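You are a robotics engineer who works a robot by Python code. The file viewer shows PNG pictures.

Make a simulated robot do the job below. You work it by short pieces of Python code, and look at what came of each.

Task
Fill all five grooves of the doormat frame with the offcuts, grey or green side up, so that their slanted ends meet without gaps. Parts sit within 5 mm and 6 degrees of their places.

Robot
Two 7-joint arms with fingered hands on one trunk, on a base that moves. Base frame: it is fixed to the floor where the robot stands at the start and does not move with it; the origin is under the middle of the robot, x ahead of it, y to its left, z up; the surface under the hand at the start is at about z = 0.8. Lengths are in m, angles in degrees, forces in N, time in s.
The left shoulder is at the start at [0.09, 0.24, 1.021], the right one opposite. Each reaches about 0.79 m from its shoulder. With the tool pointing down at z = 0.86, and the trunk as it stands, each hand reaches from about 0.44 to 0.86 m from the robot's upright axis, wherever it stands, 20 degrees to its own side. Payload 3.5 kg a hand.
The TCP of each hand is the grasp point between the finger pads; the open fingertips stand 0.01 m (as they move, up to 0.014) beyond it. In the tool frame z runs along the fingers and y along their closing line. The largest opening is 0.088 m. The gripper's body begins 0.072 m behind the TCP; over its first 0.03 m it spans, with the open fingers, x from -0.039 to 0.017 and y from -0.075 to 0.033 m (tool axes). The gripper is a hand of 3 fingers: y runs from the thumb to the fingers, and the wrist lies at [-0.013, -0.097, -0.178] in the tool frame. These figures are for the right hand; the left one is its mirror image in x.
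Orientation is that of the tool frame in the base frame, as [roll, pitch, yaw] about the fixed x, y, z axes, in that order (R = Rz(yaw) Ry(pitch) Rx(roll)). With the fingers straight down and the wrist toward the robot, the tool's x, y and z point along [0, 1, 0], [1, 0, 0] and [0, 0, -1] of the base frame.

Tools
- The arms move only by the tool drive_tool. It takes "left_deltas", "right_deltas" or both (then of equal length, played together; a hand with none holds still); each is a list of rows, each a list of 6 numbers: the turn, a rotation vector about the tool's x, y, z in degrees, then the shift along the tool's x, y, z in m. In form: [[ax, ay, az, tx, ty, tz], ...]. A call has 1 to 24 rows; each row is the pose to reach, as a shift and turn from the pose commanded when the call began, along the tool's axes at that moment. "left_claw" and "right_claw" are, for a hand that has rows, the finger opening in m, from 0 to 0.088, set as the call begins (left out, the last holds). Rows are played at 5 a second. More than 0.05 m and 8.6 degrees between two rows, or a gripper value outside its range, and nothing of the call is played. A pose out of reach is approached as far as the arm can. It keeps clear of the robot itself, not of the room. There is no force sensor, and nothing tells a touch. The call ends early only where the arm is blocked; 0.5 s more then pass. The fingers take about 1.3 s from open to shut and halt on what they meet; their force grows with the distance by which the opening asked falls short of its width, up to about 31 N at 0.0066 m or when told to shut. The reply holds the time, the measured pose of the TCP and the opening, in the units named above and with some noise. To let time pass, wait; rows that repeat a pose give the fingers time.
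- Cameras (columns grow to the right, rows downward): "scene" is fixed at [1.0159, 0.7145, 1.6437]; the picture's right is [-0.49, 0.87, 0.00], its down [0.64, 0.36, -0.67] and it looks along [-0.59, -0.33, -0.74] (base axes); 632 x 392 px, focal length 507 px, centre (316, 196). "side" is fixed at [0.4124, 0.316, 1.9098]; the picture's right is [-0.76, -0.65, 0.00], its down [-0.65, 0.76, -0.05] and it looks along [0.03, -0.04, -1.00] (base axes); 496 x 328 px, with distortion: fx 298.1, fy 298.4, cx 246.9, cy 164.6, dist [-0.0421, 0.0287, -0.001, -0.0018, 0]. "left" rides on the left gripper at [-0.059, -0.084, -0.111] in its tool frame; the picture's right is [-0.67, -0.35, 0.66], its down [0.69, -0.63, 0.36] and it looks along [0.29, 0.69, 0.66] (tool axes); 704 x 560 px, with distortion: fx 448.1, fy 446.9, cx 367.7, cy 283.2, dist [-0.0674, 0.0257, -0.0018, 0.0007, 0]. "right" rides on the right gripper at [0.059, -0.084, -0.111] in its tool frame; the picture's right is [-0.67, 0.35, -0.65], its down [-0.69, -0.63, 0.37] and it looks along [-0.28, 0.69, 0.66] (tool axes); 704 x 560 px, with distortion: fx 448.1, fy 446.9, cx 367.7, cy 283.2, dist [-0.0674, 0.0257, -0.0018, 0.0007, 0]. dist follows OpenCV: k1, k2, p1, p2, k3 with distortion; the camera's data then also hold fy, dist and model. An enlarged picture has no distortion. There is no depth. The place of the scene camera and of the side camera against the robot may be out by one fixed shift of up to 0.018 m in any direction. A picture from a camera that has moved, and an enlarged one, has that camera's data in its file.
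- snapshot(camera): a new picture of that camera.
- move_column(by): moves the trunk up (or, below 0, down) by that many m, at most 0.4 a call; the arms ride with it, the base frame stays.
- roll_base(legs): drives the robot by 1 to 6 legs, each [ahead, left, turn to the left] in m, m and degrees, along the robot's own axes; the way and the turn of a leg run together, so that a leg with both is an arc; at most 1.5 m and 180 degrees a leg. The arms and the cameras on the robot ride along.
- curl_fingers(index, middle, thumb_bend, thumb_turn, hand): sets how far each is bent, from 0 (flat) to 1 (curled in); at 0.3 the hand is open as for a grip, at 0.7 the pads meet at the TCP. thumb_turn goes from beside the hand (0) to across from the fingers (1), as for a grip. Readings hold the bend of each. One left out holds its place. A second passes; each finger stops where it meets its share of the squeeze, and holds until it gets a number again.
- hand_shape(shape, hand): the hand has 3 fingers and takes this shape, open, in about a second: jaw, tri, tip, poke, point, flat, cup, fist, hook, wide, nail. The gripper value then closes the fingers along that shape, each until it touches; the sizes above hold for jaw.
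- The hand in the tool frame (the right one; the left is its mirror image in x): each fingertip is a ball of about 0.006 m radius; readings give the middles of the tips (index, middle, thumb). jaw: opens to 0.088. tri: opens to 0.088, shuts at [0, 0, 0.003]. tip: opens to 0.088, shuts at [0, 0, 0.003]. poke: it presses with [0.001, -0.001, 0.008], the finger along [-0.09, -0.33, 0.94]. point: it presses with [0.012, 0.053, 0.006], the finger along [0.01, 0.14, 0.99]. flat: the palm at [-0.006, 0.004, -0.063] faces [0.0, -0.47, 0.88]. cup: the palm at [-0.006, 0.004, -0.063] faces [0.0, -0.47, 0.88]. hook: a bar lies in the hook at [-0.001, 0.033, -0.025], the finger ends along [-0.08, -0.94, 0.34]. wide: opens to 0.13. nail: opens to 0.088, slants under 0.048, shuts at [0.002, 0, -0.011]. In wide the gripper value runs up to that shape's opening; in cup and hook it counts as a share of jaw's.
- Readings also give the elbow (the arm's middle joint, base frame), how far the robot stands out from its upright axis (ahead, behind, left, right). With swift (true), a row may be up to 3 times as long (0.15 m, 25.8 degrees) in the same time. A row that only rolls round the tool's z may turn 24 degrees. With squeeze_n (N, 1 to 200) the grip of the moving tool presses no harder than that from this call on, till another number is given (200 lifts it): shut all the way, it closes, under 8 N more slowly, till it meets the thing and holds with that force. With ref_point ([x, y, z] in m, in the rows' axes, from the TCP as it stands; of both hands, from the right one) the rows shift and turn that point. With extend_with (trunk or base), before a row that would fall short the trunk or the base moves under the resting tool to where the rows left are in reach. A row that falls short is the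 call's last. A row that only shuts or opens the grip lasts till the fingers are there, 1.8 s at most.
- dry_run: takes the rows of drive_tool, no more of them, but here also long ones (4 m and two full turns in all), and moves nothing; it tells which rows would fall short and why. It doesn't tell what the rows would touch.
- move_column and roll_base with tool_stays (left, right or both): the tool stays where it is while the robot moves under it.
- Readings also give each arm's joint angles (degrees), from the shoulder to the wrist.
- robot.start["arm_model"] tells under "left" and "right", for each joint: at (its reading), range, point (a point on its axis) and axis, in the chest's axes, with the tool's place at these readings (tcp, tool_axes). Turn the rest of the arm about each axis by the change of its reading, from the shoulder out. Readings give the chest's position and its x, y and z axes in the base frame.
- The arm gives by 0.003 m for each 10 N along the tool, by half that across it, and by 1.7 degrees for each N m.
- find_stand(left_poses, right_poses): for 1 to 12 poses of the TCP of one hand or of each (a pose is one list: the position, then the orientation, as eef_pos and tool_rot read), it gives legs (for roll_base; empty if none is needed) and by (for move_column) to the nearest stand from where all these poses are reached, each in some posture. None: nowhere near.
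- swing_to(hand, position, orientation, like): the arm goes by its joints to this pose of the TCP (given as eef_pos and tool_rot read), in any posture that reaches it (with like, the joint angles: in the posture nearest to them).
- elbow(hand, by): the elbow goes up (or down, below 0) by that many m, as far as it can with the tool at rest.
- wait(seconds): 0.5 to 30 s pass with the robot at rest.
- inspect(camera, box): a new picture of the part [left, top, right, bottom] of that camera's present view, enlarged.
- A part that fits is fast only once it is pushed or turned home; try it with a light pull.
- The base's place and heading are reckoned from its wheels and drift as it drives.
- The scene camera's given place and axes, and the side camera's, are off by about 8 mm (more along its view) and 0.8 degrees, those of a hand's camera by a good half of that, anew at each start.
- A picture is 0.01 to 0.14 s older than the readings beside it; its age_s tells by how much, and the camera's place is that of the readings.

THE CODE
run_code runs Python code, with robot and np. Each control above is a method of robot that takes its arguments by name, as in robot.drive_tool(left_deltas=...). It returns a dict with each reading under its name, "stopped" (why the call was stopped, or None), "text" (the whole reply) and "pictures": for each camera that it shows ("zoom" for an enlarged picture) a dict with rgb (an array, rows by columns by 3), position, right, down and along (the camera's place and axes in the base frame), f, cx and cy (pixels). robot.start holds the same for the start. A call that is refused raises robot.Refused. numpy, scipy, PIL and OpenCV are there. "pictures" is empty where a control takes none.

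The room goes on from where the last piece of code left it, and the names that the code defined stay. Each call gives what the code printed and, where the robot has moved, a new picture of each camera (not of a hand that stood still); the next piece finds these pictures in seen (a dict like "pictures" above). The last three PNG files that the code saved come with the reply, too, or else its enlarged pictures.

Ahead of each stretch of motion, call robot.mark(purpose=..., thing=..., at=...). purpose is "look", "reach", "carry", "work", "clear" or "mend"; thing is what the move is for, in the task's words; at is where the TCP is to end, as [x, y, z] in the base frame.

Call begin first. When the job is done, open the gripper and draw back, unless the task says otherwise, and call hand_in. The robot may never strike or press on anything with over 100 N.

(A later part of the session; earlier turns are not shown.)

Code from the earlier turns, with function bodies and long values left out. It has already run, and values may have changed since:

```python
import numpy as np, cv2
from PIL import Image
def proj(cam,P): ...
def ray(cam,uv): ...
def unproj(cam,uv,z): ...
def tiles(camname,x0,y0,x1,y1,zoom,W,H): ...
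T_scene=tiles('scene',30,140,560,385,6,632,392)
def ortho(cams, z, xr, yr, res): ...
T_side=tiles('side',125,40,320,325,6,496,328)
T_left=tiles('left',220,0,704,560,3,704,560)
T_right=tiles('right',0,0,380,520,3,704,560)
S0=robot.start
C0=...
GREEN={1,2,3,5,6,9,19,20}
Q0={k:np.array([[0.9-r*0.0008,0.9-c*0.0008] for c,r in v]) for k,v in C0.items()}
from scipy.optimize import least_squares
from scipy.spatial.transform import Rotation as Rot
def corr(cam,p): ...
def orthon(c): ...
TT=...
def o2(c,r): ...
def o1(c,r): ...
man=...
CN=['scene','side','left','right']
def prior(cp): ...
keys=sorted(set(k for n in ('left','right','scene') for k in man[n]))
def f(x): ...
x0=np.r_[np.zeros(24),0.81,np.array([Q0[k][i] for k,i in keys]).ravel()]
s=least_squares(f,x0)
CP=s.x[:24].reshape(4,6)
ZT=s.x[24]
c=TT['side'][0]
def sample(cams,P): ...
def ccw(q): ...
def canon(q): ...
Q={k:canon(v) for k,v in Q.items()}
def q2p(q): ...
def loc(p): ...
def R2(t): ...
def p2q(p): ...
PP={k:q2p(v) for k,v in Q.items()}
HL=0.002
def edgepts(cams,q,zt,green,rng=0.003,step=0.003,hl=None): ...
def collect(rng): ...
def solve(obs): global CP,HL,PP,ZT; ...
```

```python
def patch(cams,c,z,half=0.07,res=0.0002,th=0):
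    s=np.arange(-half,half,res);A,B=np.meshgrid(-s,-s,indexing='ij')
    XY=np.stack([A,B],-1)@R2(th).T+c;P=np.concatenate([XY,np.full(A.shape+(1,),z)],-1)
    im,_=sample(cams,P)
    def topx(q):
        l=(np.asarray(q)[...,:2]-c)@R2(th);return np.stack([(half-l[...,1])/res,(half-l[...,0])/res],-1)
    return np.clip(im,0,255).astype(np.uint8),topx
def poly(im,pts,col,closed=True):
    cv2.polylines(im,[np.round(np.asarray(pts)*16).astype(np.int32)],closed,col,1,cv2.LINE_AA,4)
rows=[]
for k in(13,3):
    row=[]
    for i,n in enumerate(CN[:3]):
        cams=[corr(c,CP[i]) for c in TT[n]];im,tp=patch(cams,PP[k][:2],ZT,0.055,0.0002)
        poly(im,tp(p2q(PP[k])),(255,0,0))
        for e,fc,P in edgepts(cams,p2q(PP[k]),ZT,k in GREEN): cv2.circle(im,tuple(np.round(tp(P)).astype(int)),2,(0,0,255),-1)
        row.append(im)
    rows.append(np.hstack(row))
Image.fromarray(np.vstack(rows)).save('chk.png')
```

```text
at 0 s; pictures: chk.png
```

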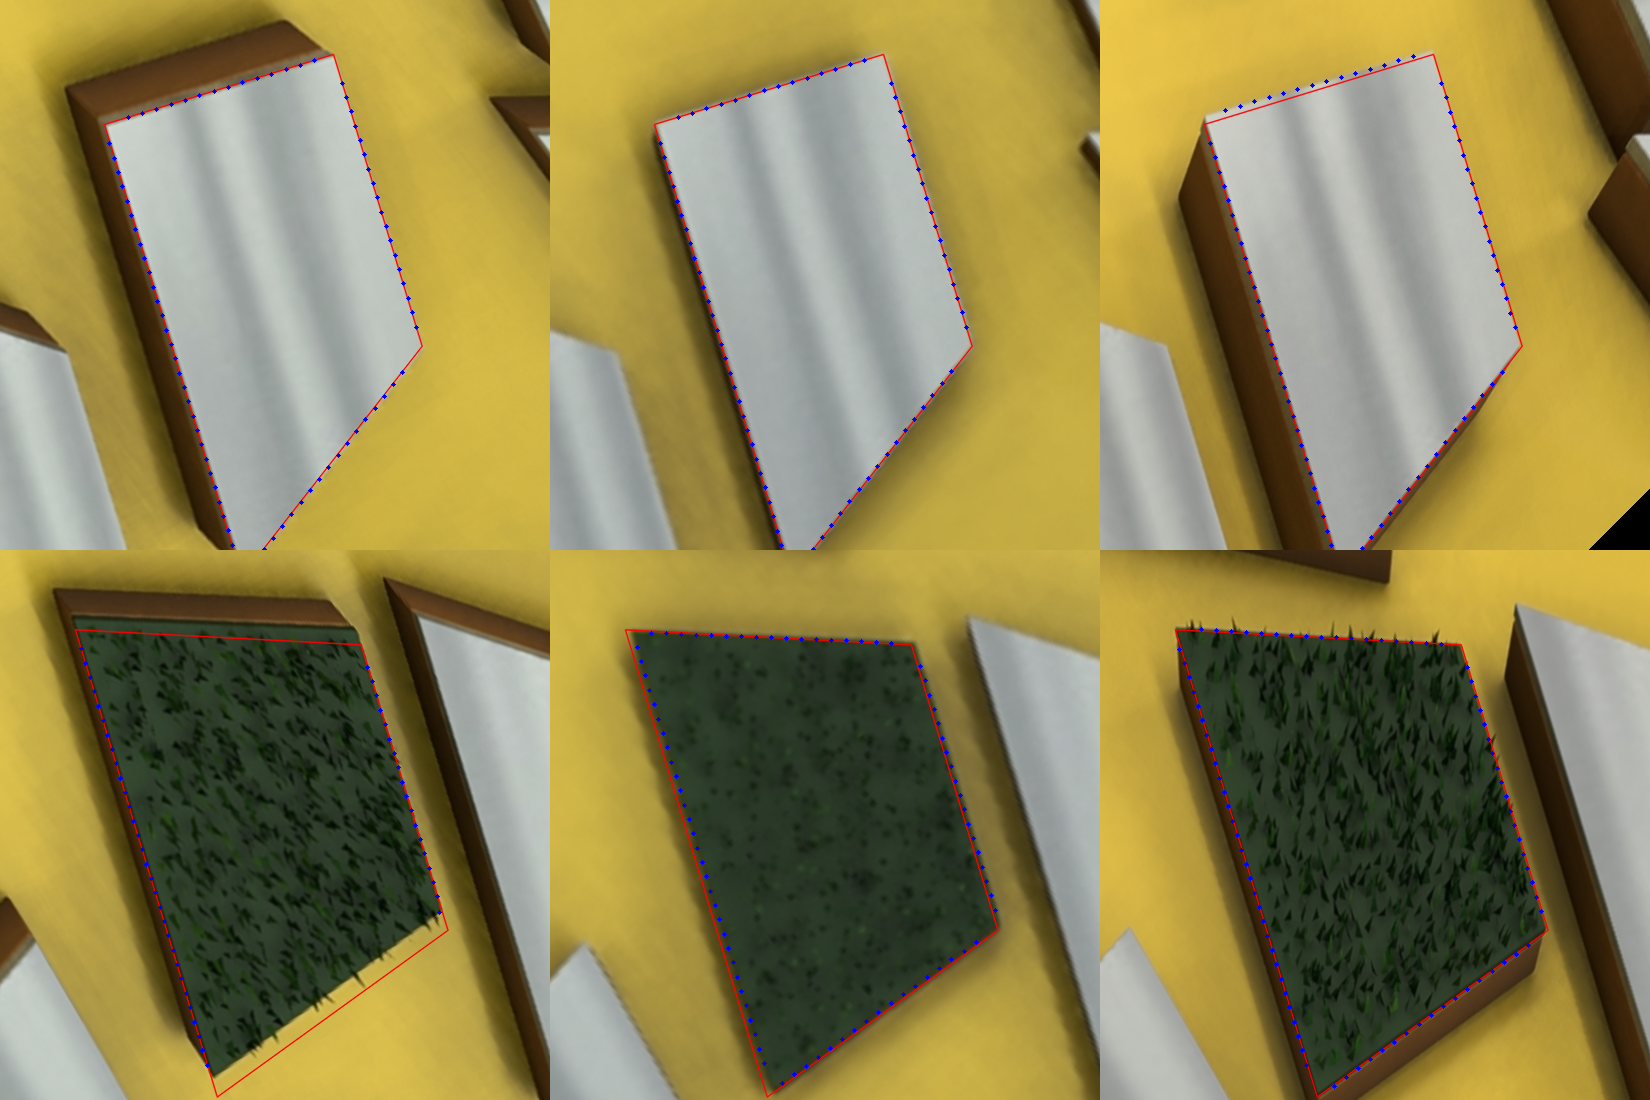

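```python
ZZ=np.array([ZT,ZT-0.003]);HH=np.array([0.0,0.001])
def collect(rng):
    obs=[]
    for i,n in enumerate(CN):
        cams=[corr(c,CP[i]) for c in TT[n]]
        for k in PP:
            g=int(k in GREEN)
            for e,fc,P in edgepts(cams,p2q(PP[k]),ZZ[g],g,rng,hl=HH[g]):
                d=P-cams[0]['position'];d=Rot.from_rotvec(CP[i][:3]).inv().apply(d)
                obs.append((i,k,e,fc,*d))
    return np.array(obs)
def solve(obs):
    global CP,ZZ,HH,PP
    ci=obs[:,0].astype(int);ki=obs[:,1].astype(int)-1;ei=obs[:,2].astype(int);fc=obs[:,3];D=obs[:,4:]
    pos0=np.array([TT[n][0]['position'] for n in CN])
    isg=np.array([k+1 in GREEN for k in ki]).astype(int)
    sg=np.where((isg==1)&(fc==0),0.0005,0.00025)*np.where(ci==1,1.3,1)*np.where(fc==1,1.6,1)
    def f(x,raw=False):
        cp=x[:24].reshape(4,6);zt=x[24:26];hl=x[26:28];bias=x[28:36];pp=x[36:].reshape(20,7)
        Rs=Rot.from_rotvec(cp[:,:3]).as_matrix();d=np.einsum('nij,nj->ni',Rs[ci],D);o=pos0[ci]+cp[ci,3:]
        P=o+d*((zt[isg]-hl[isg]*fc-o[:,2])/d[:,2])[:,None]
        q=np.array([p2q(p) for p in pp]);a=q[ki,ei];b=q[ki,(ei+1)%4];u=b-a;u/=np.linalg.norm(u,axis=1)[:,None]
        r=(P[:,0]-a[:,0])*u[:,1]-(P[:,1]-a[:,1])*u[:,0]-bias[ci+4*isg]
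        if raw: return r
        r=r/sg;r=np.sign(r)*np.sqrt(np.log1p(r*r))*0.4
        return np.r_[r,prior(cp),bias/0.0001]
    x0=np.r_[CP.ravel(),ZZ,HH,np.zeros(8),np.array([PP[k] for k in range(1,21)]).ravel()]
    s=least_squares(f,x0,x_scale='jac',max_nfev=40)
    CP=s.x[:24].reshape(4,6);ZZ=s.x[24:26];HH=s.x[26:28];PP={k+1:p for k,p in enumerate(s.x[36:].reshape(20,7))}
    r=f(s.x,True);print('n',len(r),'mad',[float(round(np.median(abs(r[ci==i]))*1000,3)) for i in range(4)],ZZ,HH,s.x[28:36]*1000)
for rng in(0.005,0.004,0.003,0.0025):
    obs=collect(rng);solve(obs)
print(np.c_[np.degrees(CP[:,:3]),CP[:,3:]*1000])
def showP():
  for k in sorted(PP,key=lambda k:PP[k][3]):
    p=PP[k];print(k,'G' if k in GREEN else 'g','xy %.4f %.4f th %.1f  w %.1f L %.1f a0 %.1f a1 %.1f'%(p[0],p[1],np.degrees(p[2]),p[3]*1e3,p[4]*1e3,np.degrees(p[5]),np.degrees(p[6])))
showP()
CAMS={n:[corr(c,CP[i]) for c in TT[n]] for i,n in enumerate(CN)}
TH=np.radians(16.9)
ims=[]
for n in('scene','side'):
    im,tp=patch(CAMS[n],np.array([0.385,0.635]),0.815,0.23,0.0003,TH);Image.fromarray(im[230:-230]).save(f'fr_{n}.png')
```

```text
n 4741 mad [0.04, 0.07, 0.038, 0.038] [0.8243 0.8205] [-0.0003  0.0012] [ 0.0192 -0.1334  0.0646  0.0496  0.0532 -0.1033  0.0294  0.0207]
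n 4819 mad [0.039, 0.065, 0.037, 0.039] [0.8244 0.8206] [-0.0003  0.0011] [ 0.018  -0.134   0.0641  0.0518  0.063  -0.1095  0.0208  0.0257]
n 4831 mad [0.039, 0.064, 0.037, 0.036] [0.8244 0.8206] [-0.0003  0.0011] [ 0.0177 -0.1356  0.0654  0.0526  0.0631 -0.1146  0.0238  0.0277]
n 4832 mad [0.039, 0.063, 0.037, 0.036] [0.8243 0.8206] [-0.0003  0.0011] [ 0.0172 -0.1349  0.0654  0.0524  0.06   -0.1137  0.0248  0.0289]
[[  0.581    0.1464  -0.0023  -1.2709  -8.1859   5.6223]
 [ -0.1096   0.2271   0.4371 -11.3179  -6.915   -0.0107]
 [  0.2033   0.201    0.051    3.9162  -0.1726  -4.7416]
 [  0.112    0.2217   0.0681  -3.126    1.1192   4.399 ]]
16 g xy 0.6334 0.0345 th 17.0  w 30.2 L 87.9 a0 19.4 a1 35.0
11 g xy 0.4795 0.0559 th 17.0  w 30.2 L 78.2 a0 35.1 a1 35.0
17 g xy 0.7108 0.2635 th -163.0  w 30.3 L 97.9 a0 35.3 a1 0.0
10 g xy 0.4604 0.1186 th -163.0  w 30.4 L 68.3 a0 19.6 a1 19.3
19 G xy 0.7491 0.1383 th 17.0  w 35.9 L 77.7 a0 35.0 a1 19.1
1 G xy 0.7359 0.3711 th 110.0  w 36.0 L 97.7 a0 34.9 a1 0.0
9 G xy 0.4413 0.1812 th 17.0  w 36.0 L 87.8 a0 -19.3 a1 34.9
5 G xy 0.3840 0.3690 th -163.0  w 36.0 L 67.9 a0 19.3 a1 34.9
18 g xy 0.7299 0.2009 th 17.0  w 42.2 L 87.9 a0 35.2 a1 19.2
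4 g xy 0.4671 0.3939 th 30.0  w 42.2 L 68.4 a0 -0.1 a1 19.2
14 g xy 0.5846 0.1159 th 91.0  w 42.3 L 78.3 a0 19.2 a1 35.3
8 g xy 0.4160 0.2333 th -175.1  w 42.4 L 98.0 a0 0.2 a1 35.1
13 g xy 0.5761 0.2224 th -163.0  w 48.2 L 78.2 a0 0.0 a1 35.0
12 g xy 0.4834 -0.0026 th -166.2  w 48.2 L 98.1 a0 19.4 a1 19.5
7 g xy 0.5276 0.2794 th -163.1  w 48.3 L 88.3 a0 35.1 a1 19.2
15 g xy 0.6505 0.1416 th 114.2  w 48.3 L 68.2 a0 19.1 a1 0.0
20 G xy 0.7971 0.0945 th 19.7  w 53.7 L 67.8 a0 35.1 a1 -0.0
2 G xy 0.6364 0.3995 th -101.7  w 53.7 L 87.7 a0 -0.0 a1 35.1
3 G xy 0.5378 0.3475 th -163.0  w 53.8 L 77.9 a0 19.3 a1 19.3
6 G xy 0.4031 0.3064 th 17.0  w 53.8 L 97.6 a0 35.1 a1 -19.3
at 0 s; pictures: fr_scene.png, fr_side.png
```

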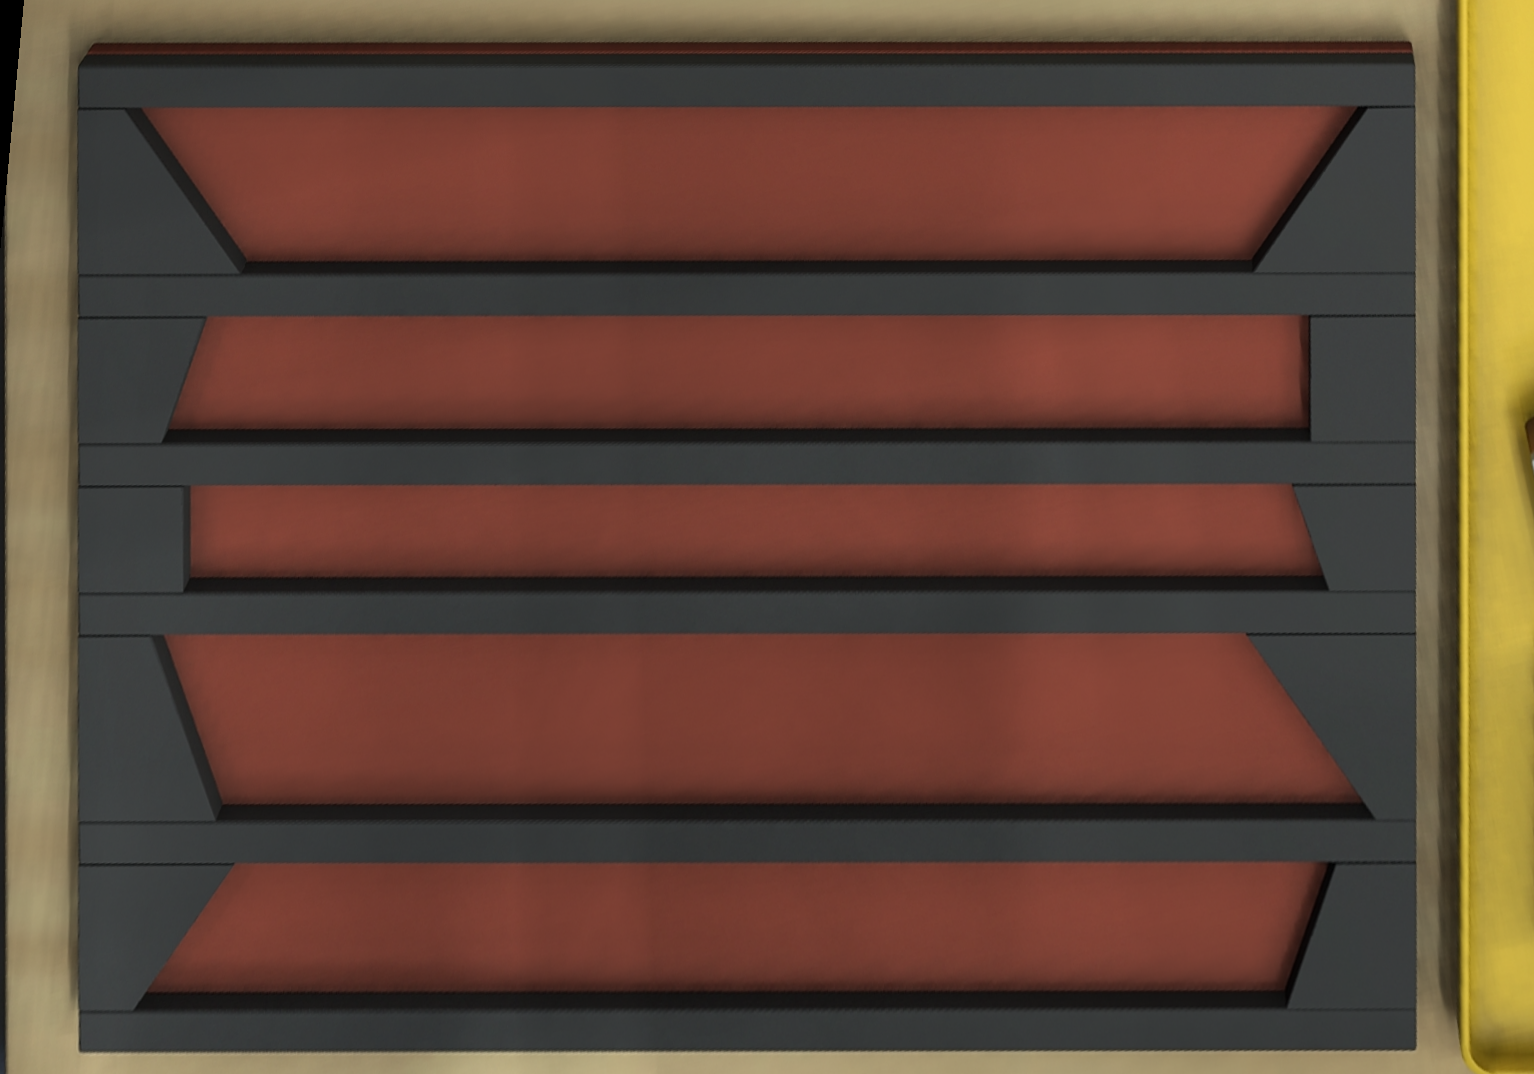

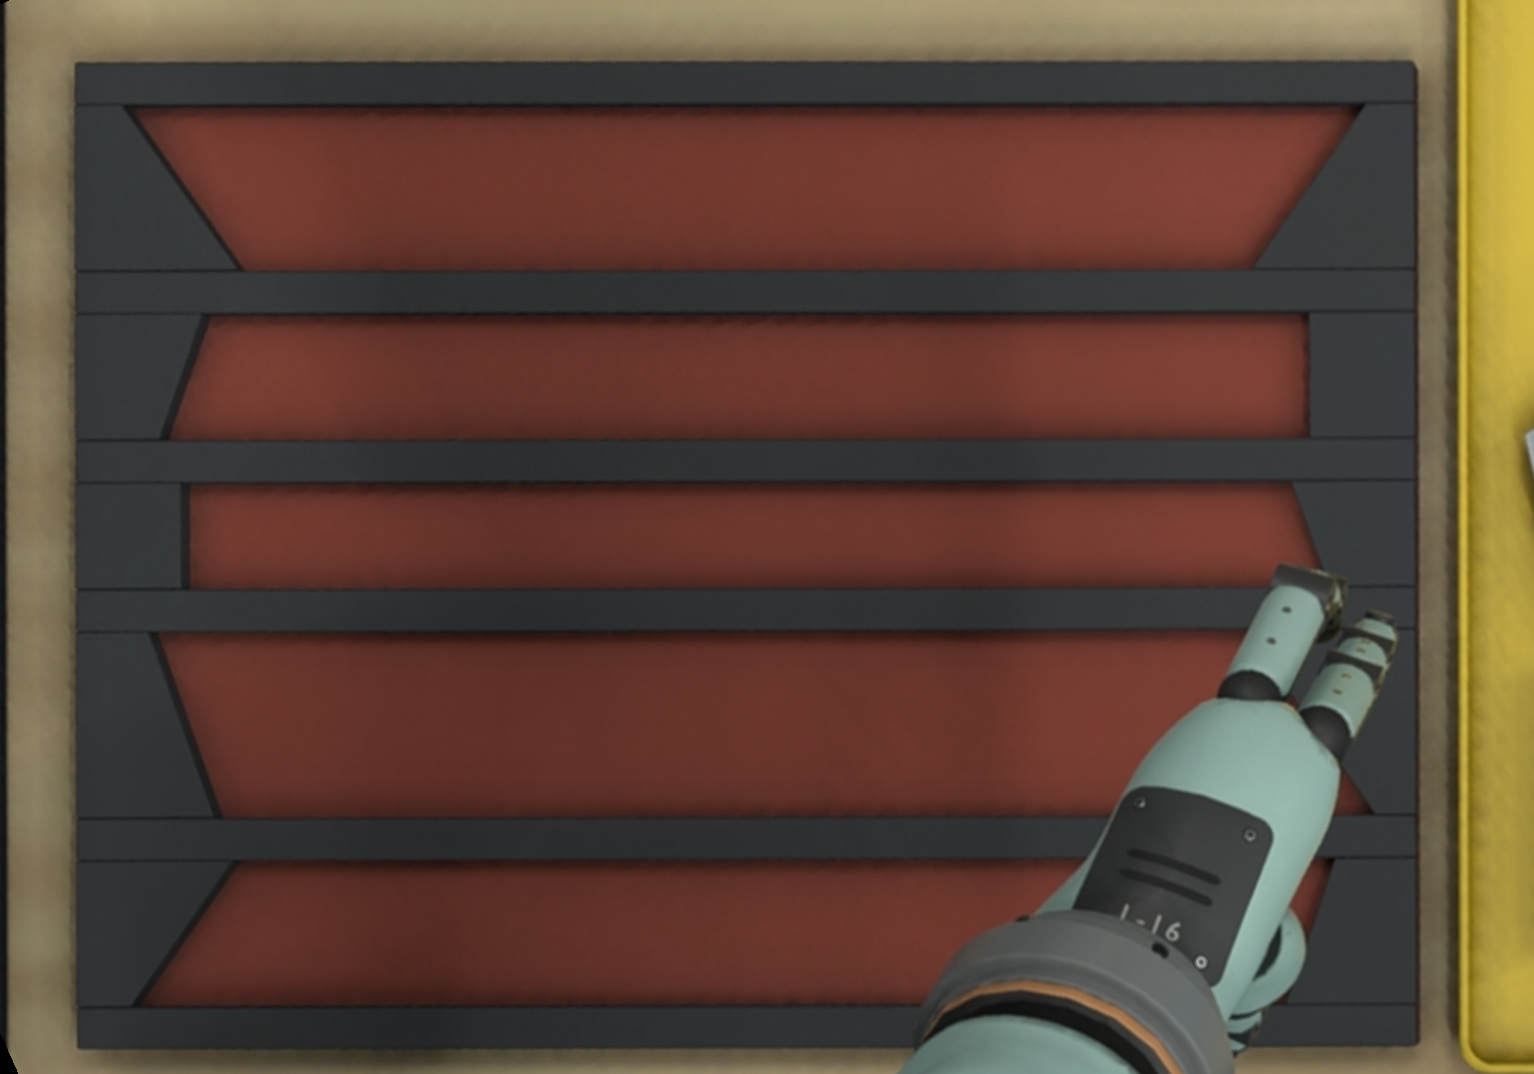

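```python
# bottom of the offcuts: scan down the side faces
for n in('scene','left','right'):
    out=[]
    for k in PP:
        q=p2q(PP[k])
        for e in range(4):
            a,b=q[e],q[(e+1)%4];u=(b-a)/np.linalg.norm(b-a);nn=np.array([u[1],-u[0]]);m=(a+b)/2
            d=CAMS[n][0]['position']-np.r_[m,0.815]
            if d[:2]@nn/d[2]<0.45: continue
            zs=np.arange(0.816,0.800,-0.0001);ss=np.linspace(0.35,0.65,9)
            P=np.concatenate([np.broadcast_to((a+ss[:,None]*(b-a))[:,None,:],(9,len(zs),2)),np.broadcast_to(zs[None,:,None],(9,len(zs),1))],-1)
            im,ok=sample(CAMS[n],P)
            if not ok.all(): continue
            v=im.mean(0)[:,1];g=np.gradient(cv2.GaussianBlur(v[None],(0,0),3)[0]);j=np.argmax(g)
            out.append((k,round(zs[j],4)))
    print(n,np.median([o[1] for o in out]),[(a,float(b)) for a,b in out])
# frame
def fr2w(px,py): # from the scene picture above
    l=np.array([0.23-(py+230)*0.0003,0.23-px*0.0003]);return R2(TH)@l+np.array([0.385,0.635])
GR0=[[(124,108),(1368,106),(1254,272),(242,274)],[(206,317),(1310,316),(1310,441),(162,443)],[(184,486),(1293,484),(1329,591),(184,593)],[(150,635),(1247,633),(1376,820),(217,822)],[(236,864),(1337,862),(1286,1008),(134,1011)]]
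FC=fr2w(747,557);FT=np.radians(17.0)
# frame coordinates: s to the right along the grooves, n ahead
def FM(ft): return R2(ft-np.pi/2)
GL=np.array([[FM(FT).T@(fr2w(*p)-FC) for p in g] for g in GR0])
# groove params: n centre, width, s left, s right, slope left, slope right
GP=np.array([[g[:,1].mean(),(g[0,1]+g[1,1]-g[2,1]-g[3,1])/2,(g[0,0]+g[3,0])/2,(g[1,0]+g[2,0])/2,(g[0,0]-g[3,0])/(g[0,1]-g[3,1]),(g[1,0]-g[2,0])/(g[1,1]-g[2,1])] for g in GL])
print(GP)
def gloc(g):
    n,w,sl,sr,a,b=g
    return np.array([[sl-a*w/2,n-w/2],[sr-b*w/2,n-w/2],[sr+b*w/2,n+w/2],[sl+a*w/2,n+w/2]])
def gedge(cams,q,zt,zb,rng=0.003,step=0.004):
    res=[];ts=np.arange(-rng,rng+1e-9,0.0001)
    for e in range(4):
        a,b=q[e],q[(e+1)%4];L=np.linalg.norm(b-a);u=(b-a)/L;n=np.array([u[1],-u[0]])
        ss=np.arange(0.007,L-0.007,step);pts=a+ss[:,None]*u
        wall=(cams[0]['position'][:2]-pts)@n<0;z=np.where(wall,zb,zt)
        acc=0;ok=True
        for ds in(-0.001,-0.0005,0,0.0005,0.001):
            P=a+(ss+ds)[:,None,None]*u+ts[None,:,None]*n;P=np.concatenate([P,np.broadcast_to(z[:,None,None],P.shape[:2]+(1,))],-1)
            im,o=sample(cams,P);acc=acc+im/5;ok=ok&o.all(1)
        sig=acc[...,0]-0.5*(acc[...,1]+acc[...,2])
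        for i in range(len(ss)):
            v=sig[i]
            if not ok[i] or v[:5].mean()<25 or abs(v[-4:].mean())>12 or acc[i,-4:].mean()>95 or acc[i,:5,1].mean()>0.7*acc[i,:5,0].mean(): continue
            g=np.gradient(cv2.GaussianBlur(v[None],(0,0),2)[0]);j=np.argmin(g)
            if j<5 or j>len(ts)-6: continue
            t=ts[j]+0.0001*0.5*(g[j-1]-g[j+1])/(g[j-1]-2*g[j]+g[j+1]+1e-9)
            res.append((e,wall[i],np.r_[pts[i]+t*n,z[i]]))
    return res
ZF=np.array([0.816,0.810])
for it in range(2):
    ob=[]
    for i,n in enumerate(CN[:3]):
        for gi in range(5):
            for e,wl,P in gedge(CAMS[n],gloc(GP[gi])@FM(FT).T+FC,*ZF):
                ob.append((i,gi,e,wl,*CAMS[n][0]['position'],*(P-CAMS[n][0]['position'])))
    ob=np.array(ob);gi=ob[:,1].astype(int);ei=ob[:,2].astype(int)
    def f(x,raw=False):
        z=np.where(ob[:,3]>0,x[2],x[1]);P=ob[:,4:7]+ob[:,7:]*((z-ob[:,6])/ob[:,9])[:,None]
        q=np.array([gloc(g)@FM(x[0]).T+FC for g in x[3:].reshape(5,6)]);a=q[gi,ei];b=q[gi,(ei+1)%4];u=b-a;u/=np.linalg.norm(u,axis=1)[:,None]
        return ((P[:,0]-a[:,0])*u[:,1]-(P[:,1]-a[:,1])*u[:,0])/0.0002
    s=least_squares(f,np.r_[FT,ZF,GP.ravel()],loss='cauchy',x_scale='jac');FT=s.x[0];ZF=s.x[1:3];GP=s.x[3:].reshape(5,6)
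    print(len(ob),[np.median(abs(s.fun[ob[:,0]==i]))*0.2 for i in range(3)],np.degrees(FT),ZF)
print(GP,GP[:,3]-GP[:,2],FC)
```

```text
scene 0.8085 [(3, 0.8084), (4, 0.8085), (5, 0.8085), (6, 0.8084), (8, 0.8092), (8, 0.8086), (9, 0.8084), (10, 0.8091), (10, 0.8087), (11, 0.8085), (11, 0.8085), (12, 0.8089), (12, 0.8089), (13, 0.8086), (14, 0.809), (15, 0.8087), (16, 0.8083), (16, 0.8085), (18, 0.8085), (18, 0.8089), (19, 0.8084), (19, 0.8085), (20, 0.8086), (20, 0.8083)]
left 0.8084 [(1, 0.8083), (2, 0.8083), (3, 0.8087), (13, 0.8087), (14, 0.8083), (15, 0.8084), (17, 0.8087), (17, 0.8084), (18, 0.8086), (18, 0.8083)]
right 0.8085 [(1, 0.8085), (13, 0.8086), (14, 0.8085), (15, 0.8086), (16, 0.8085), (17, 0.8084), (18, 0.8085), (19, 0.8083), (20, 0.8082)]
[[ 0.1101  0.0498 -0.169   0.1694 -0.7082  0.6893]
 [ 0.0533  0.0376 -0.1688  0.169   0.3512  0.0017]
 [ 0.0055  0.0321 -0.1689  0.1692  0.0017 -0.3345]
 [-0.0512  0.0562 -0.1691  0.1693 -0.3563 -0.6873]
 [-0.1138  0.0439 -0.1688  0.1692  0.6965  0.3513]]
2010 [np.float64(0.535825481891029), np.float64(0.40071428072750015), np.float64(0.5981173882626204)] 17.000000000204064 [0.816 0.81 ]
1844 [np.float64(0.04107260111915756), np.float64(0.07459979493233682), np.float64(0.10333196921233312)] 16.99528189351626 [0.8162 0.8105]
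[[ 0.111   0.0499 -0.1694  0.1687 -0.7034  0.6995]
 [ 0.0544  0.0379 -0.169   0.1687  0.3798  0.0015]
 [ 0.0068  0.0319 -0.1687  0.1687  0.001  -0.3497]
 [-0.0499  0.0558 -0.1691  0.1688 -0.3491 -0.7019]
 [-0.1125  0.0438 -0.1689  0.1687  0.6981  0.3491]] [0.3381 0.3378 0.3374 0.338  0.3376] [0.3774 0.6389]
at 0 s; pictures: none, as the robot has not moved
```

```python
GP[:,4:]=np.round(GP[:,4:]/0.35)*0.35
for n in CN:
    im=S0['pictures'][n]['rgb'];
Image.fromarray(cv2.resize(S0['pictures']['scene']['rgb'],None,fx=2.4,fy=2.4,interpolation=cv2.INTER_CUBIC)).save('a.png')
Image.fromarray(cv2.resize(S0['pictures']['side']['rgb'],None,fx=3,fy=3,interpolation=cv2.INTER_CUBIC)).save('b.png')
Image.fromarray(cv2.resize(S0['pictures']['right']['rgb'],None,fx=2,fy=2,interpolation=cv2.INTER_CUBIC)).save('c.png')
```

```text
at 0 s; pictures: a.png, b.png, c.png
```

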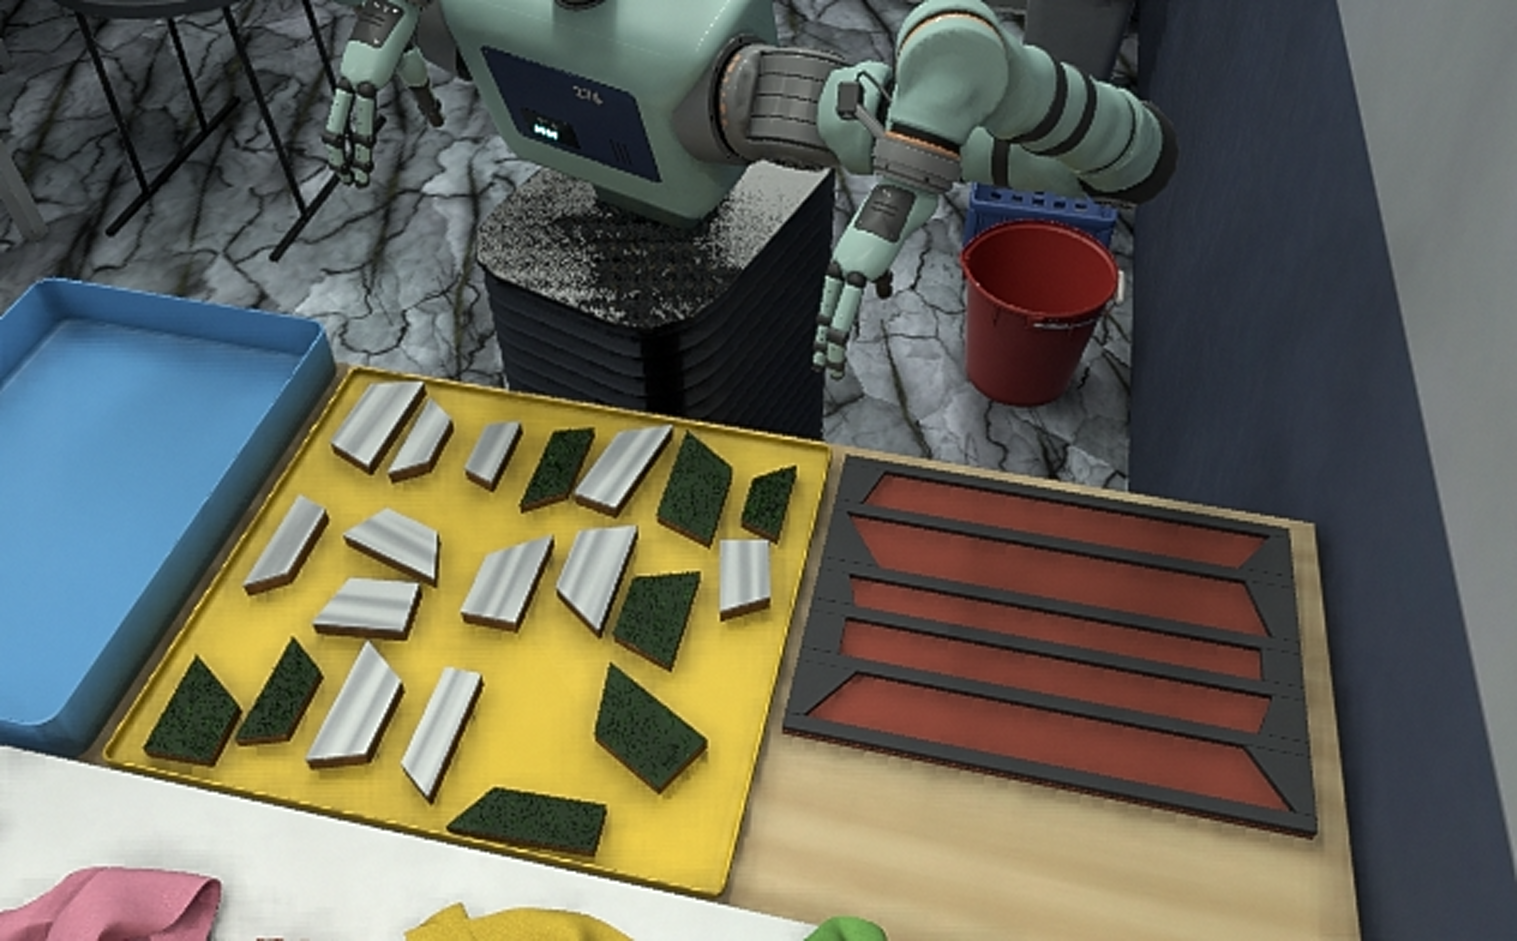

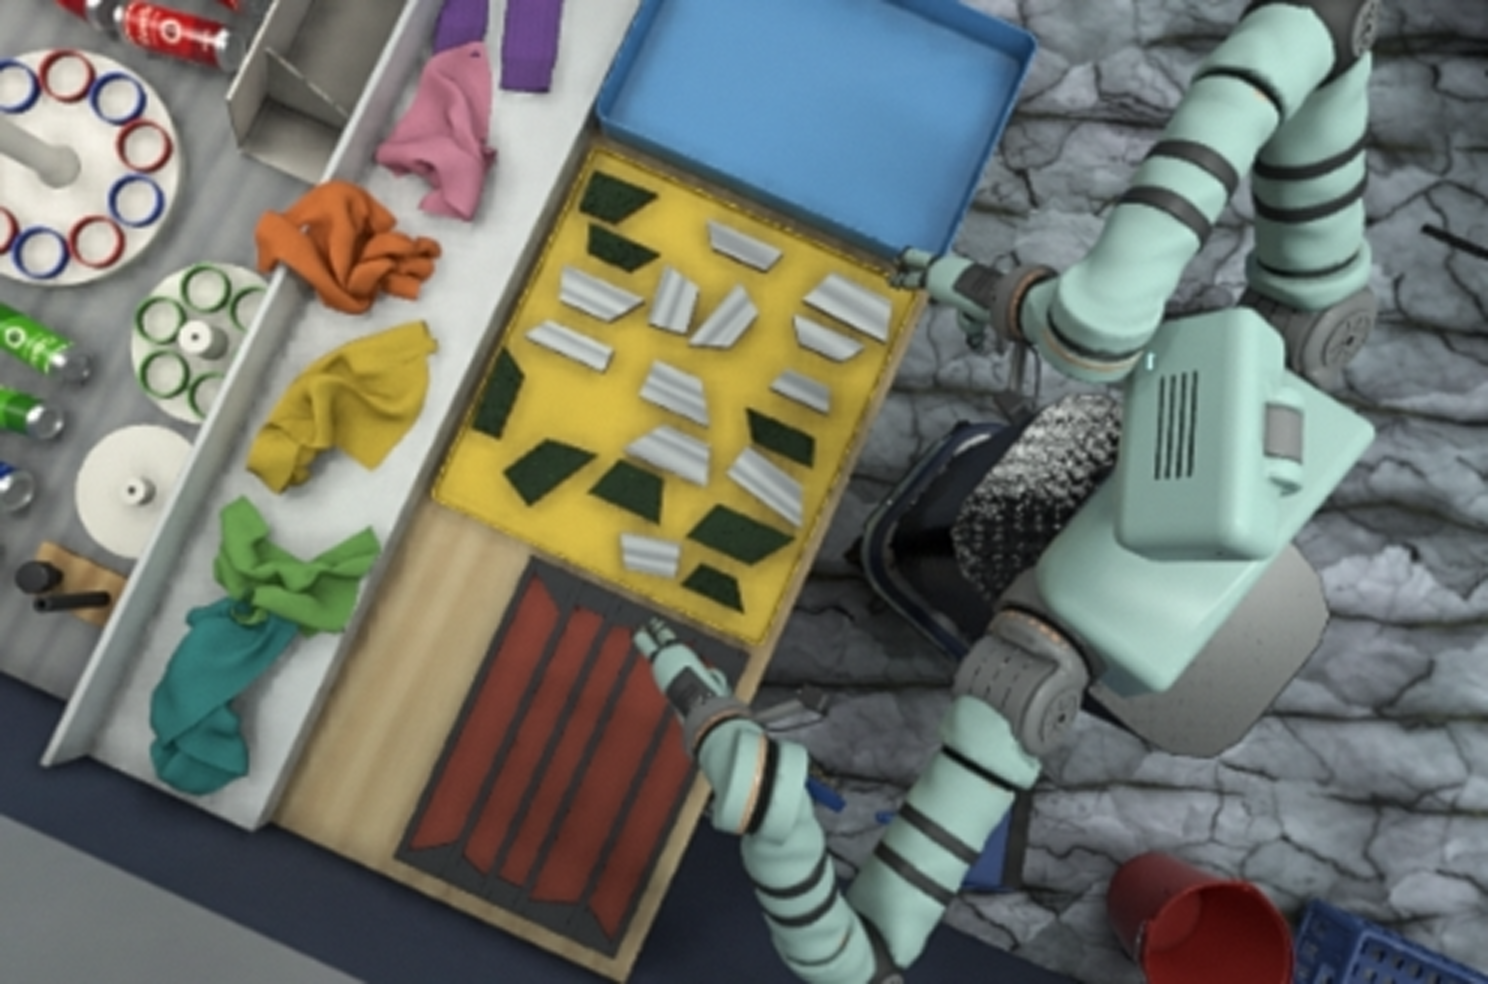

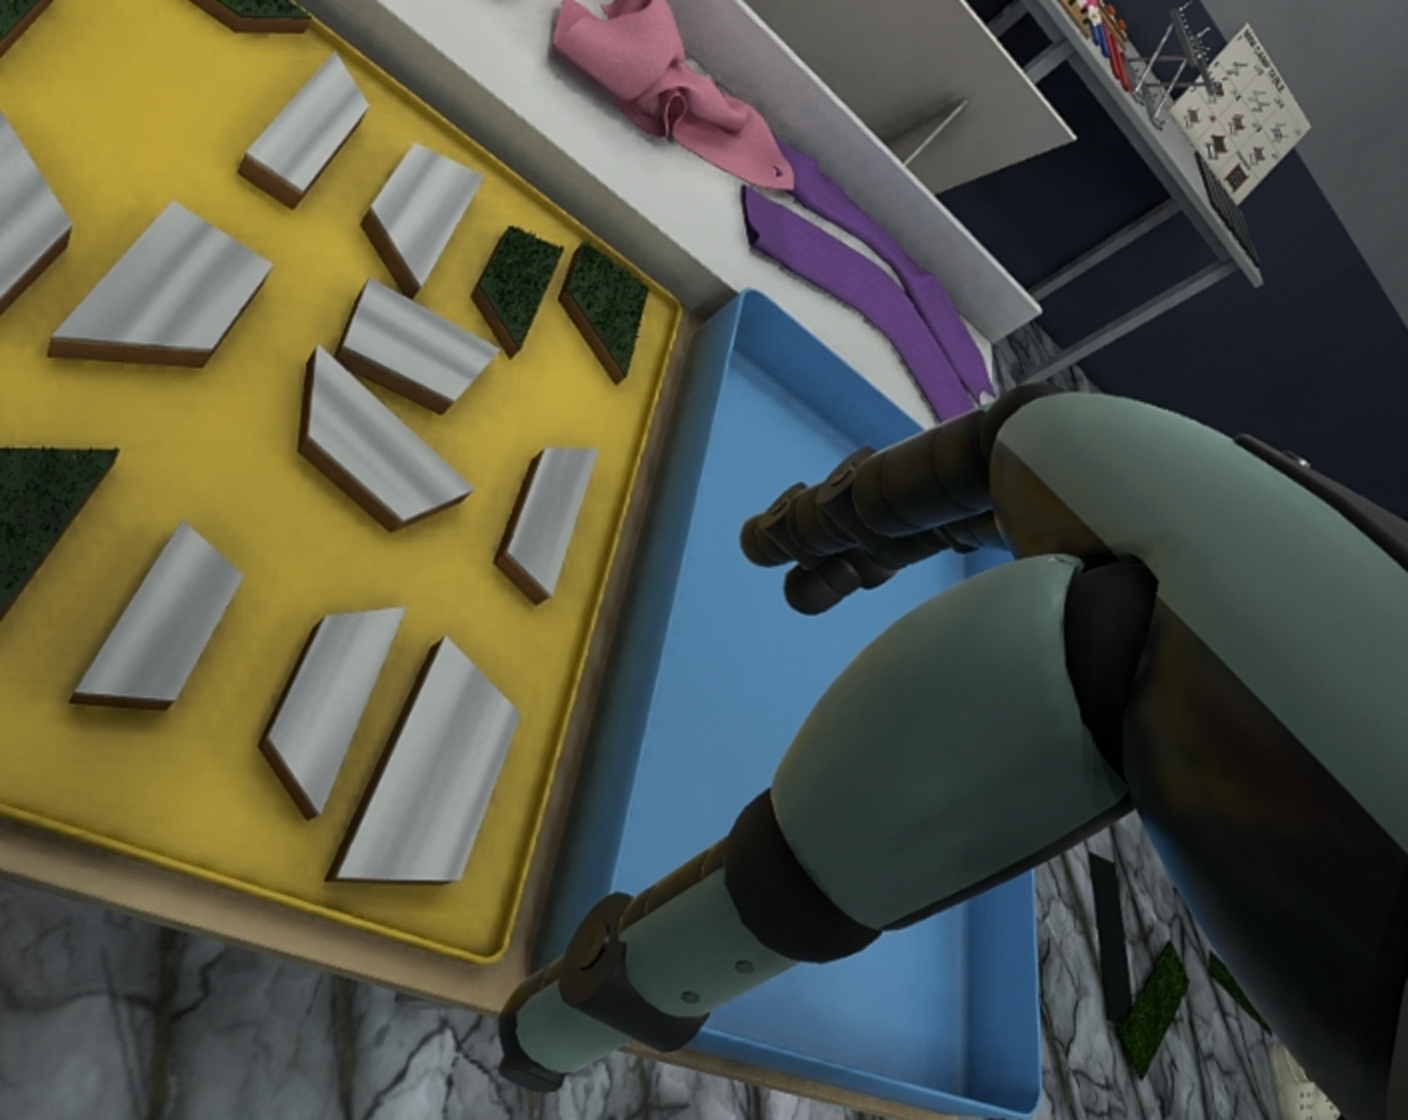

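```python
FULL={n:corr(orthon(S0['pictures'][n]),CP[i]) for i,n in enumerate(CN)}
Uv=np.array([np.cos(FT),np.sin(FT)]);Vv=np.array([-np.sin(FT),np.cos(FT)])
def uv(P): P=np.asarray(P);return np.stack([P[...,:2]@Uv,P[...,:2]@Vv],-1)
def tri(*obs):
    A=np.zeros((3,3));b=np.zeros(3)
    for c,p in obs:
        d=ray(c,np.array(p,float));d/=np.linalg.norm(d);M=np.eye(3)-np.outer(d,d);A+=M;b+=M@c['position']
    return np.linalg.solve(A,b)
print('wall foot',[uv(unproj(FULL['scene'],np.array(p)/2.4,0.0)) for p in[(1132,480),(1138,100)]])
for z in(0.83,0.84,0.85,0.86):
    print(z,'counter edge',uv(unproj(FULL['scene'],np.array([400,832])/2.4,z)),uv(unproj(FULL['side'],np.array([430,448])/3,z)),uv(unproj(FULL['right'],np.array([738,292])/2,z)))
P=tri((FULL['scene'],np.array([318,320])/2.4),(FULL['side'],np.array([940,262])/3));print('bin corner',P,uv(P))
P=tri((FULL['right'],np.array([747,291])/2),(FULL['side'],np.array([598,112])/3));print('bin corner',P,uv(P))
for p in[(590,148),(432,497),(762,645),(925,285)]: print('tray',uv(unproj(FULL['side'],np.array(p)/3,0.815)))
print('bucket',unproj(FULL['scene'],np.array([1025,385])/2.4,0.0))
print('floor things',unproj(FULL['side'],np.array([[830,795],[880,820],[990,850],[850,550]])/3,0.02))
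print('frame',uv(FC))
for k in PP: print(k,uv(PP[k][:2]))
AM=S0['arm_model']
def fk_chest(side,q):
    m=AM[side];R=np.eye(3);t=np.zeros(3);pts=[];axs=[]
    for i in range(7):
        a=np.array(m['axis'][i]);a=a/np.linalg.norm(a);p=np.array(m['point'][i])
        pts.append(R@p+t);axs.append(R@a)
        Ri=Rot.from_rotvec(a*np.radians(q[i]-m['at'][i])).as_matrix()
        t=R@(p-Ri@p)+t;R=R@Ri
    return R@np.array(m['tcp'])+t,R@np.array(m['tool_axes']).T,np.array(pts),np.array(axs)
def fk(side,q,ch):
    p,R,pts,axs=fk_chest(side,q);return ch[0]+ch[1]@p,ch[1]@R,pts@ch[1].T+ch[0],axs@ch[1].T
def chest(r): return np.array(r['chest position']),np.array(r['chest axes']).T
ch0=chest(S0)
p,R,pts,axs=fk('left',S0['left_joint angles'],ch0);print(p,R,pts,axs,sep='\n')
```

```text
wall foot [array([-0.4128,  0.7435]), array([-1.7374,  0.7411])]
0.83 counter edge [0.8486 0.0531] [0.8585 0.2313] [ 0.8747 -0.2322]
0.84 counter edge [0.8526 0.0571] [0.8549 0.2308] [ 0.8597 -0.2262]
0.85 counter edge [0.8566 0.0611] [0.8514 0.2303] [ 0.8447 -0.2202]
0.86 counter edge [0.8606 0.0651] [0.8478 0.2298] [ 0.8297 -0.2143]
bin corner [ 0.4363 -0.0984  0.868 ] [ 0.3885 -0.2216]
bin corner [0.8649 0.0333 0.8605] [ 0.8368 -0.2209]
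tray [ 0.8422 -0.1919]
tray [0.8359 0.2856]
tray [0.3929 0.284 ]
tray [ 0.389 -0.205]
bucket [-0.7498  0.3302  0.    ]
floor things [[-0.0994  0.5843  0.02  ]
 [-0.2129  0.5549  0.02  ]
 [-0.4296  0.4508  0.02  ]
 [ 0.2051  0.1701  0.02  ]]
frame [0.5477 0.5006]
1 [0.8122 0.1398]
2 [0.7254 0.1961]
3 [0.6159 0.1752]
4 [0.5619 0.2401]
5 [0.4751 0.2407]
6 [0.4751 0.1752]
7 [0.5862 0.113 ]
8 [0.466  0.1015]
9 [0.475  0.0443]
10 [ 0.475  -0.0212]
11 [ 0.4749 -0.0868]
12 [ 0.4615 -0.1437]
13 [0.6159 0.0443]
14 [ 0.5929 -0.06  ]
15 [ 0.6635 -0.0547]
16 [ 0.6158 -0.1522]
17 [0.7568 0.0442]
18 [ 0.7567 -0.0212]
19 [ 0.7568 -0.0867]
20 [ 0.79   -0.1426]
[0.3591 0.4275 1.0326]
[[ 0.0004  1.      0.0014]
 [ 1.     -0.0004 -0.0005]
 [-0.0005  0.0014 -1.    ]]
[[0.0998 0.1731 1.0136]
 [0.0906 0.2396 1.0196]
 [0.0716 0.3279 1.0214]
 [0.0483 0.538  1.0447]
 [0.1213 0.5242 1.1055]
 [0.2619 0.4403 1.2102]
 [0.2951 0.4403 1.1664]]
[[-0.0886 -0.9553 -0.2819]
 [ 0.6571  0.1566 -0.7373]
 [ 0.2108 -0.9773 -0.0197]
 [ 0.6482  0.1548 -0.7455]
 [-0.7232  0.4315 -0.5392]
 [-0.9036 -0.4248 -0.0555]
 [-0.6029  0.0006  0.7978]]
at 0 s; pictures: none, as the robot has not moved
```

```python
za=robot.inspect(camera='scene',box=[170,0,400,190])['pictures']['zoom']
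zb=robot.inspect(camera='side',box=[265,105,455,260])['pictures']['zoom']
zc=robot.inspect(camera='right',box=[0,380,330,560])['pictures']['zoom']
```

```text
at 0 s; pictures: 073_zoom.png, 074_zoom.png, 075_zoom.png
```

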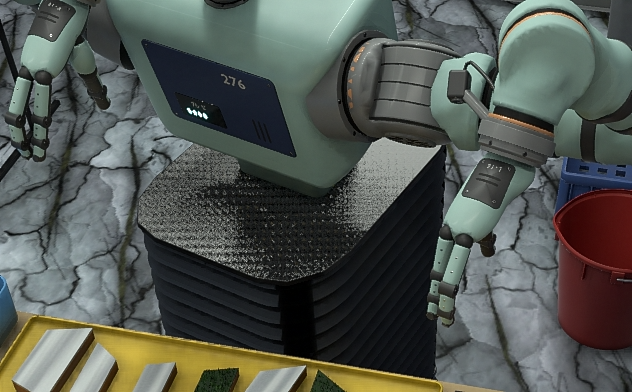

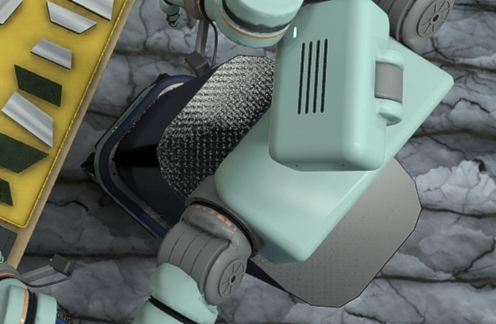

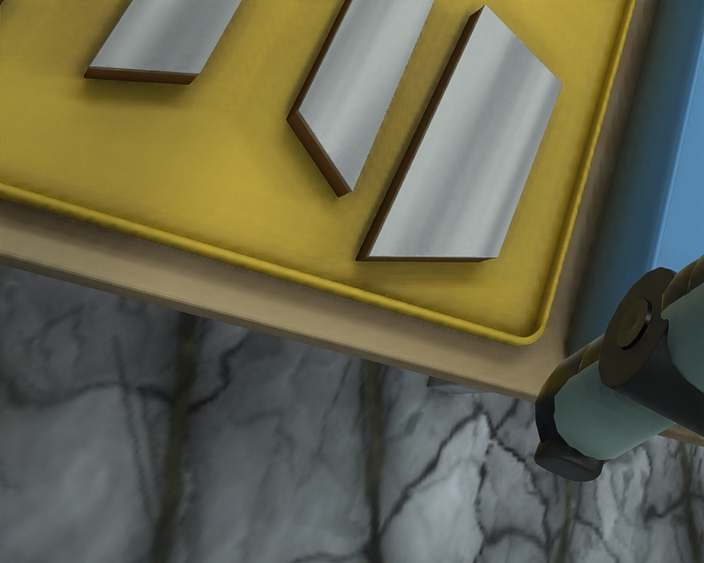

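```python
ca=corr(orthon(za),CP[0]);cb=corr(orthon(zb),CP[1]);cc=corr(orthon(zc),CP[3])
for z in(0.6,0.65,0.7,0.75):
    print(z,unproj(ca,np.array([[138,222],[200,262],[297,283],[340,270],[400,200]],float),z)[:,:2].tolist().__repr__()[:0],np.round(unproj(ca,np.array([[138,222],[200,262],[297,283],[340,270],[400,200]],float),z)[:,:2],3).tolist(),np.round(unproj(cb,np.array([[158,150],[200,85],[240,55],[185,200],[422,200],[335,305]],float),z)[:,:2],3).tolist())
for z in(0.1,0.2,0.3): print('base',z,np.round(unproj(cb,np.array([[92,160],[160,78],[140,225]],float),z)[:,:2],3).tolist())
print('table edge',uv(unproj(cc,np.array([[100,280],[400,358]],float),0.8065)))
for z in(0.7,0.5,0.3,0.0): print('grey thing',z,uv(unproj(cc,np.array([[430,385.]]),z)))
def Rtool(psi):
    p=np.radians(psi);y=np.array([np.cos(p),np.sin(p),0]);z=np.array([0,0,-1.]);return np.stack([np.cross(y,z),y,z],1)
CHAIN=[[13,15,12,7],[5,9,19,1],[17,11,16,10],[3,6,20,2],[18,4,8,14]]
FLIP={13,15,7,9,19,17,16,3,6,4,14}
for k,p in PP.items():
    p[3]=round(p[3]/0.006)*0.006;p[4]=round((p[4]+0.002)/0.01)*0.01-0.002;p[5:7]=np.arctan(np.round(np.tan(p[5:7])/0.35)*0.35)
TG={};GI={}
for gi,chn in enumerate(CHAIN):
    g=GP[gi];gap=(g[3]-g[2]-sum(PP[k][4] for k in chn))/5;s=g[2];sl=g[4]
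    for k in chn:
        p=PP[k].copy();l,r=(np.tan(p[5]),-np.tan(p[6]))
        if k in FLIP: l,r=r,l
        assert abs(l-sl)<0.01,(k,l,sl);sl=r
        s+=gap;p[:2]=FM(FT)@np.array([s+p[4]/2,g[0]])+FC;s+=p[4];p[2]=FT+(np.pi/2 if k in FLIP else -np.pi/2);TG[k]=p;GI[k]=gi
    assert abs(sl-g[5])<0.01;print(chn,gap)
im,tp=patch(CAMS['scene'],R2(FT)@np.array([0.61,0.25]),0.8162,0.48,0.0006,FT)
for k in TG:
    poly(im,tp(p2q(TG[k])),(255,255,0));cv2.putText(im,str(k),tuple(tp(TG[k][:2]).astype(int)),0,0.7,(255,255,255),2)
    poly(im,tp(p2q(PP[k])),(255,0,0));cv2.putText(im,str(k),tuple(tp(PP[k][:2]).astype(int)),0,0.7,(255,0,0),2)
Image.fromarray(im[370:-370]).save('plan.png')
```

```text
0.6  [[0.033, -0.28], [0.064, -0.136], [0.03, 0.019], [-0.028, 0.06], [-0.228, 0.055]] [[0.167, 0.091], [0.19, -0.075], [0.167, -0.181], [0.055, 0.134], [-0.326, -0.199], [-0.327, 0.093]]
0.65  [[0.08, -0.233], [0.109, -0.096], [0.077, 0.052], [0.022, 0.091], [-0.169, 0.086]] [[0.176, 0.099], [0.198, -0.06], [0.176, -0.162], [0.068, 0.141], [-0.298, -0.18], [-0.299, 0.102]]
0.7  [[0.127, -0.186], [0.154, -0.056], [0.124, 0.085], [0.071, 0.122], [-0.11, 0.117]] [[0.185, 0.108], [0.206, -0.045], [0.185, -0.144], [0.081, 0.147], [-0.271, -0.16], [-0.272, 0.11]]
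0.75  [[0.174, -0.139], [0.2, -0.015], [0.171, 0.118], [0.121, 0.153], [-0.051, 0.148]] [[0.194, 0.116], [0.214, -0.031], [0.194, -0.125], [0.094, 0.154], [-0.243, -0.141], [-0.244, 0.118]]
base 0.1 [[0.205, 0.158], [0.212, -0.159], [-0.025, 0.21]]
base 0.2 [[0.216, 0.167], [0.222, -0.133], [-0.002, 0.215]]
base 0.3 [[0.227, 0.175], [0.233, -0.107], [0.022, 0.221]]
table edge [[ 0.3777 -0.0424]
 [ 0.3781 -0.1475]]
grey thing 0.7 [[ 0.3837 -0.2031]]
grey thing 0.5 [[ 0.4061 -0.2795]]
grey thing 0.3 [[ 0.4284 -0.3559]]
grey thing 0.0 [[ 0.462  -0.4705]]
[13, 15, 12, 7] 0.0012149805939696613
[5, 9, 19, 1] 0.0011536994245615385
[17, 11, 16, 10] 0.0010832666644461364
[3, 6, 20, 2] 0.0011917086883815654
[18, 4, 8, 14] 0.0011175192780798037
at 0 s; pictures: plan.png
```

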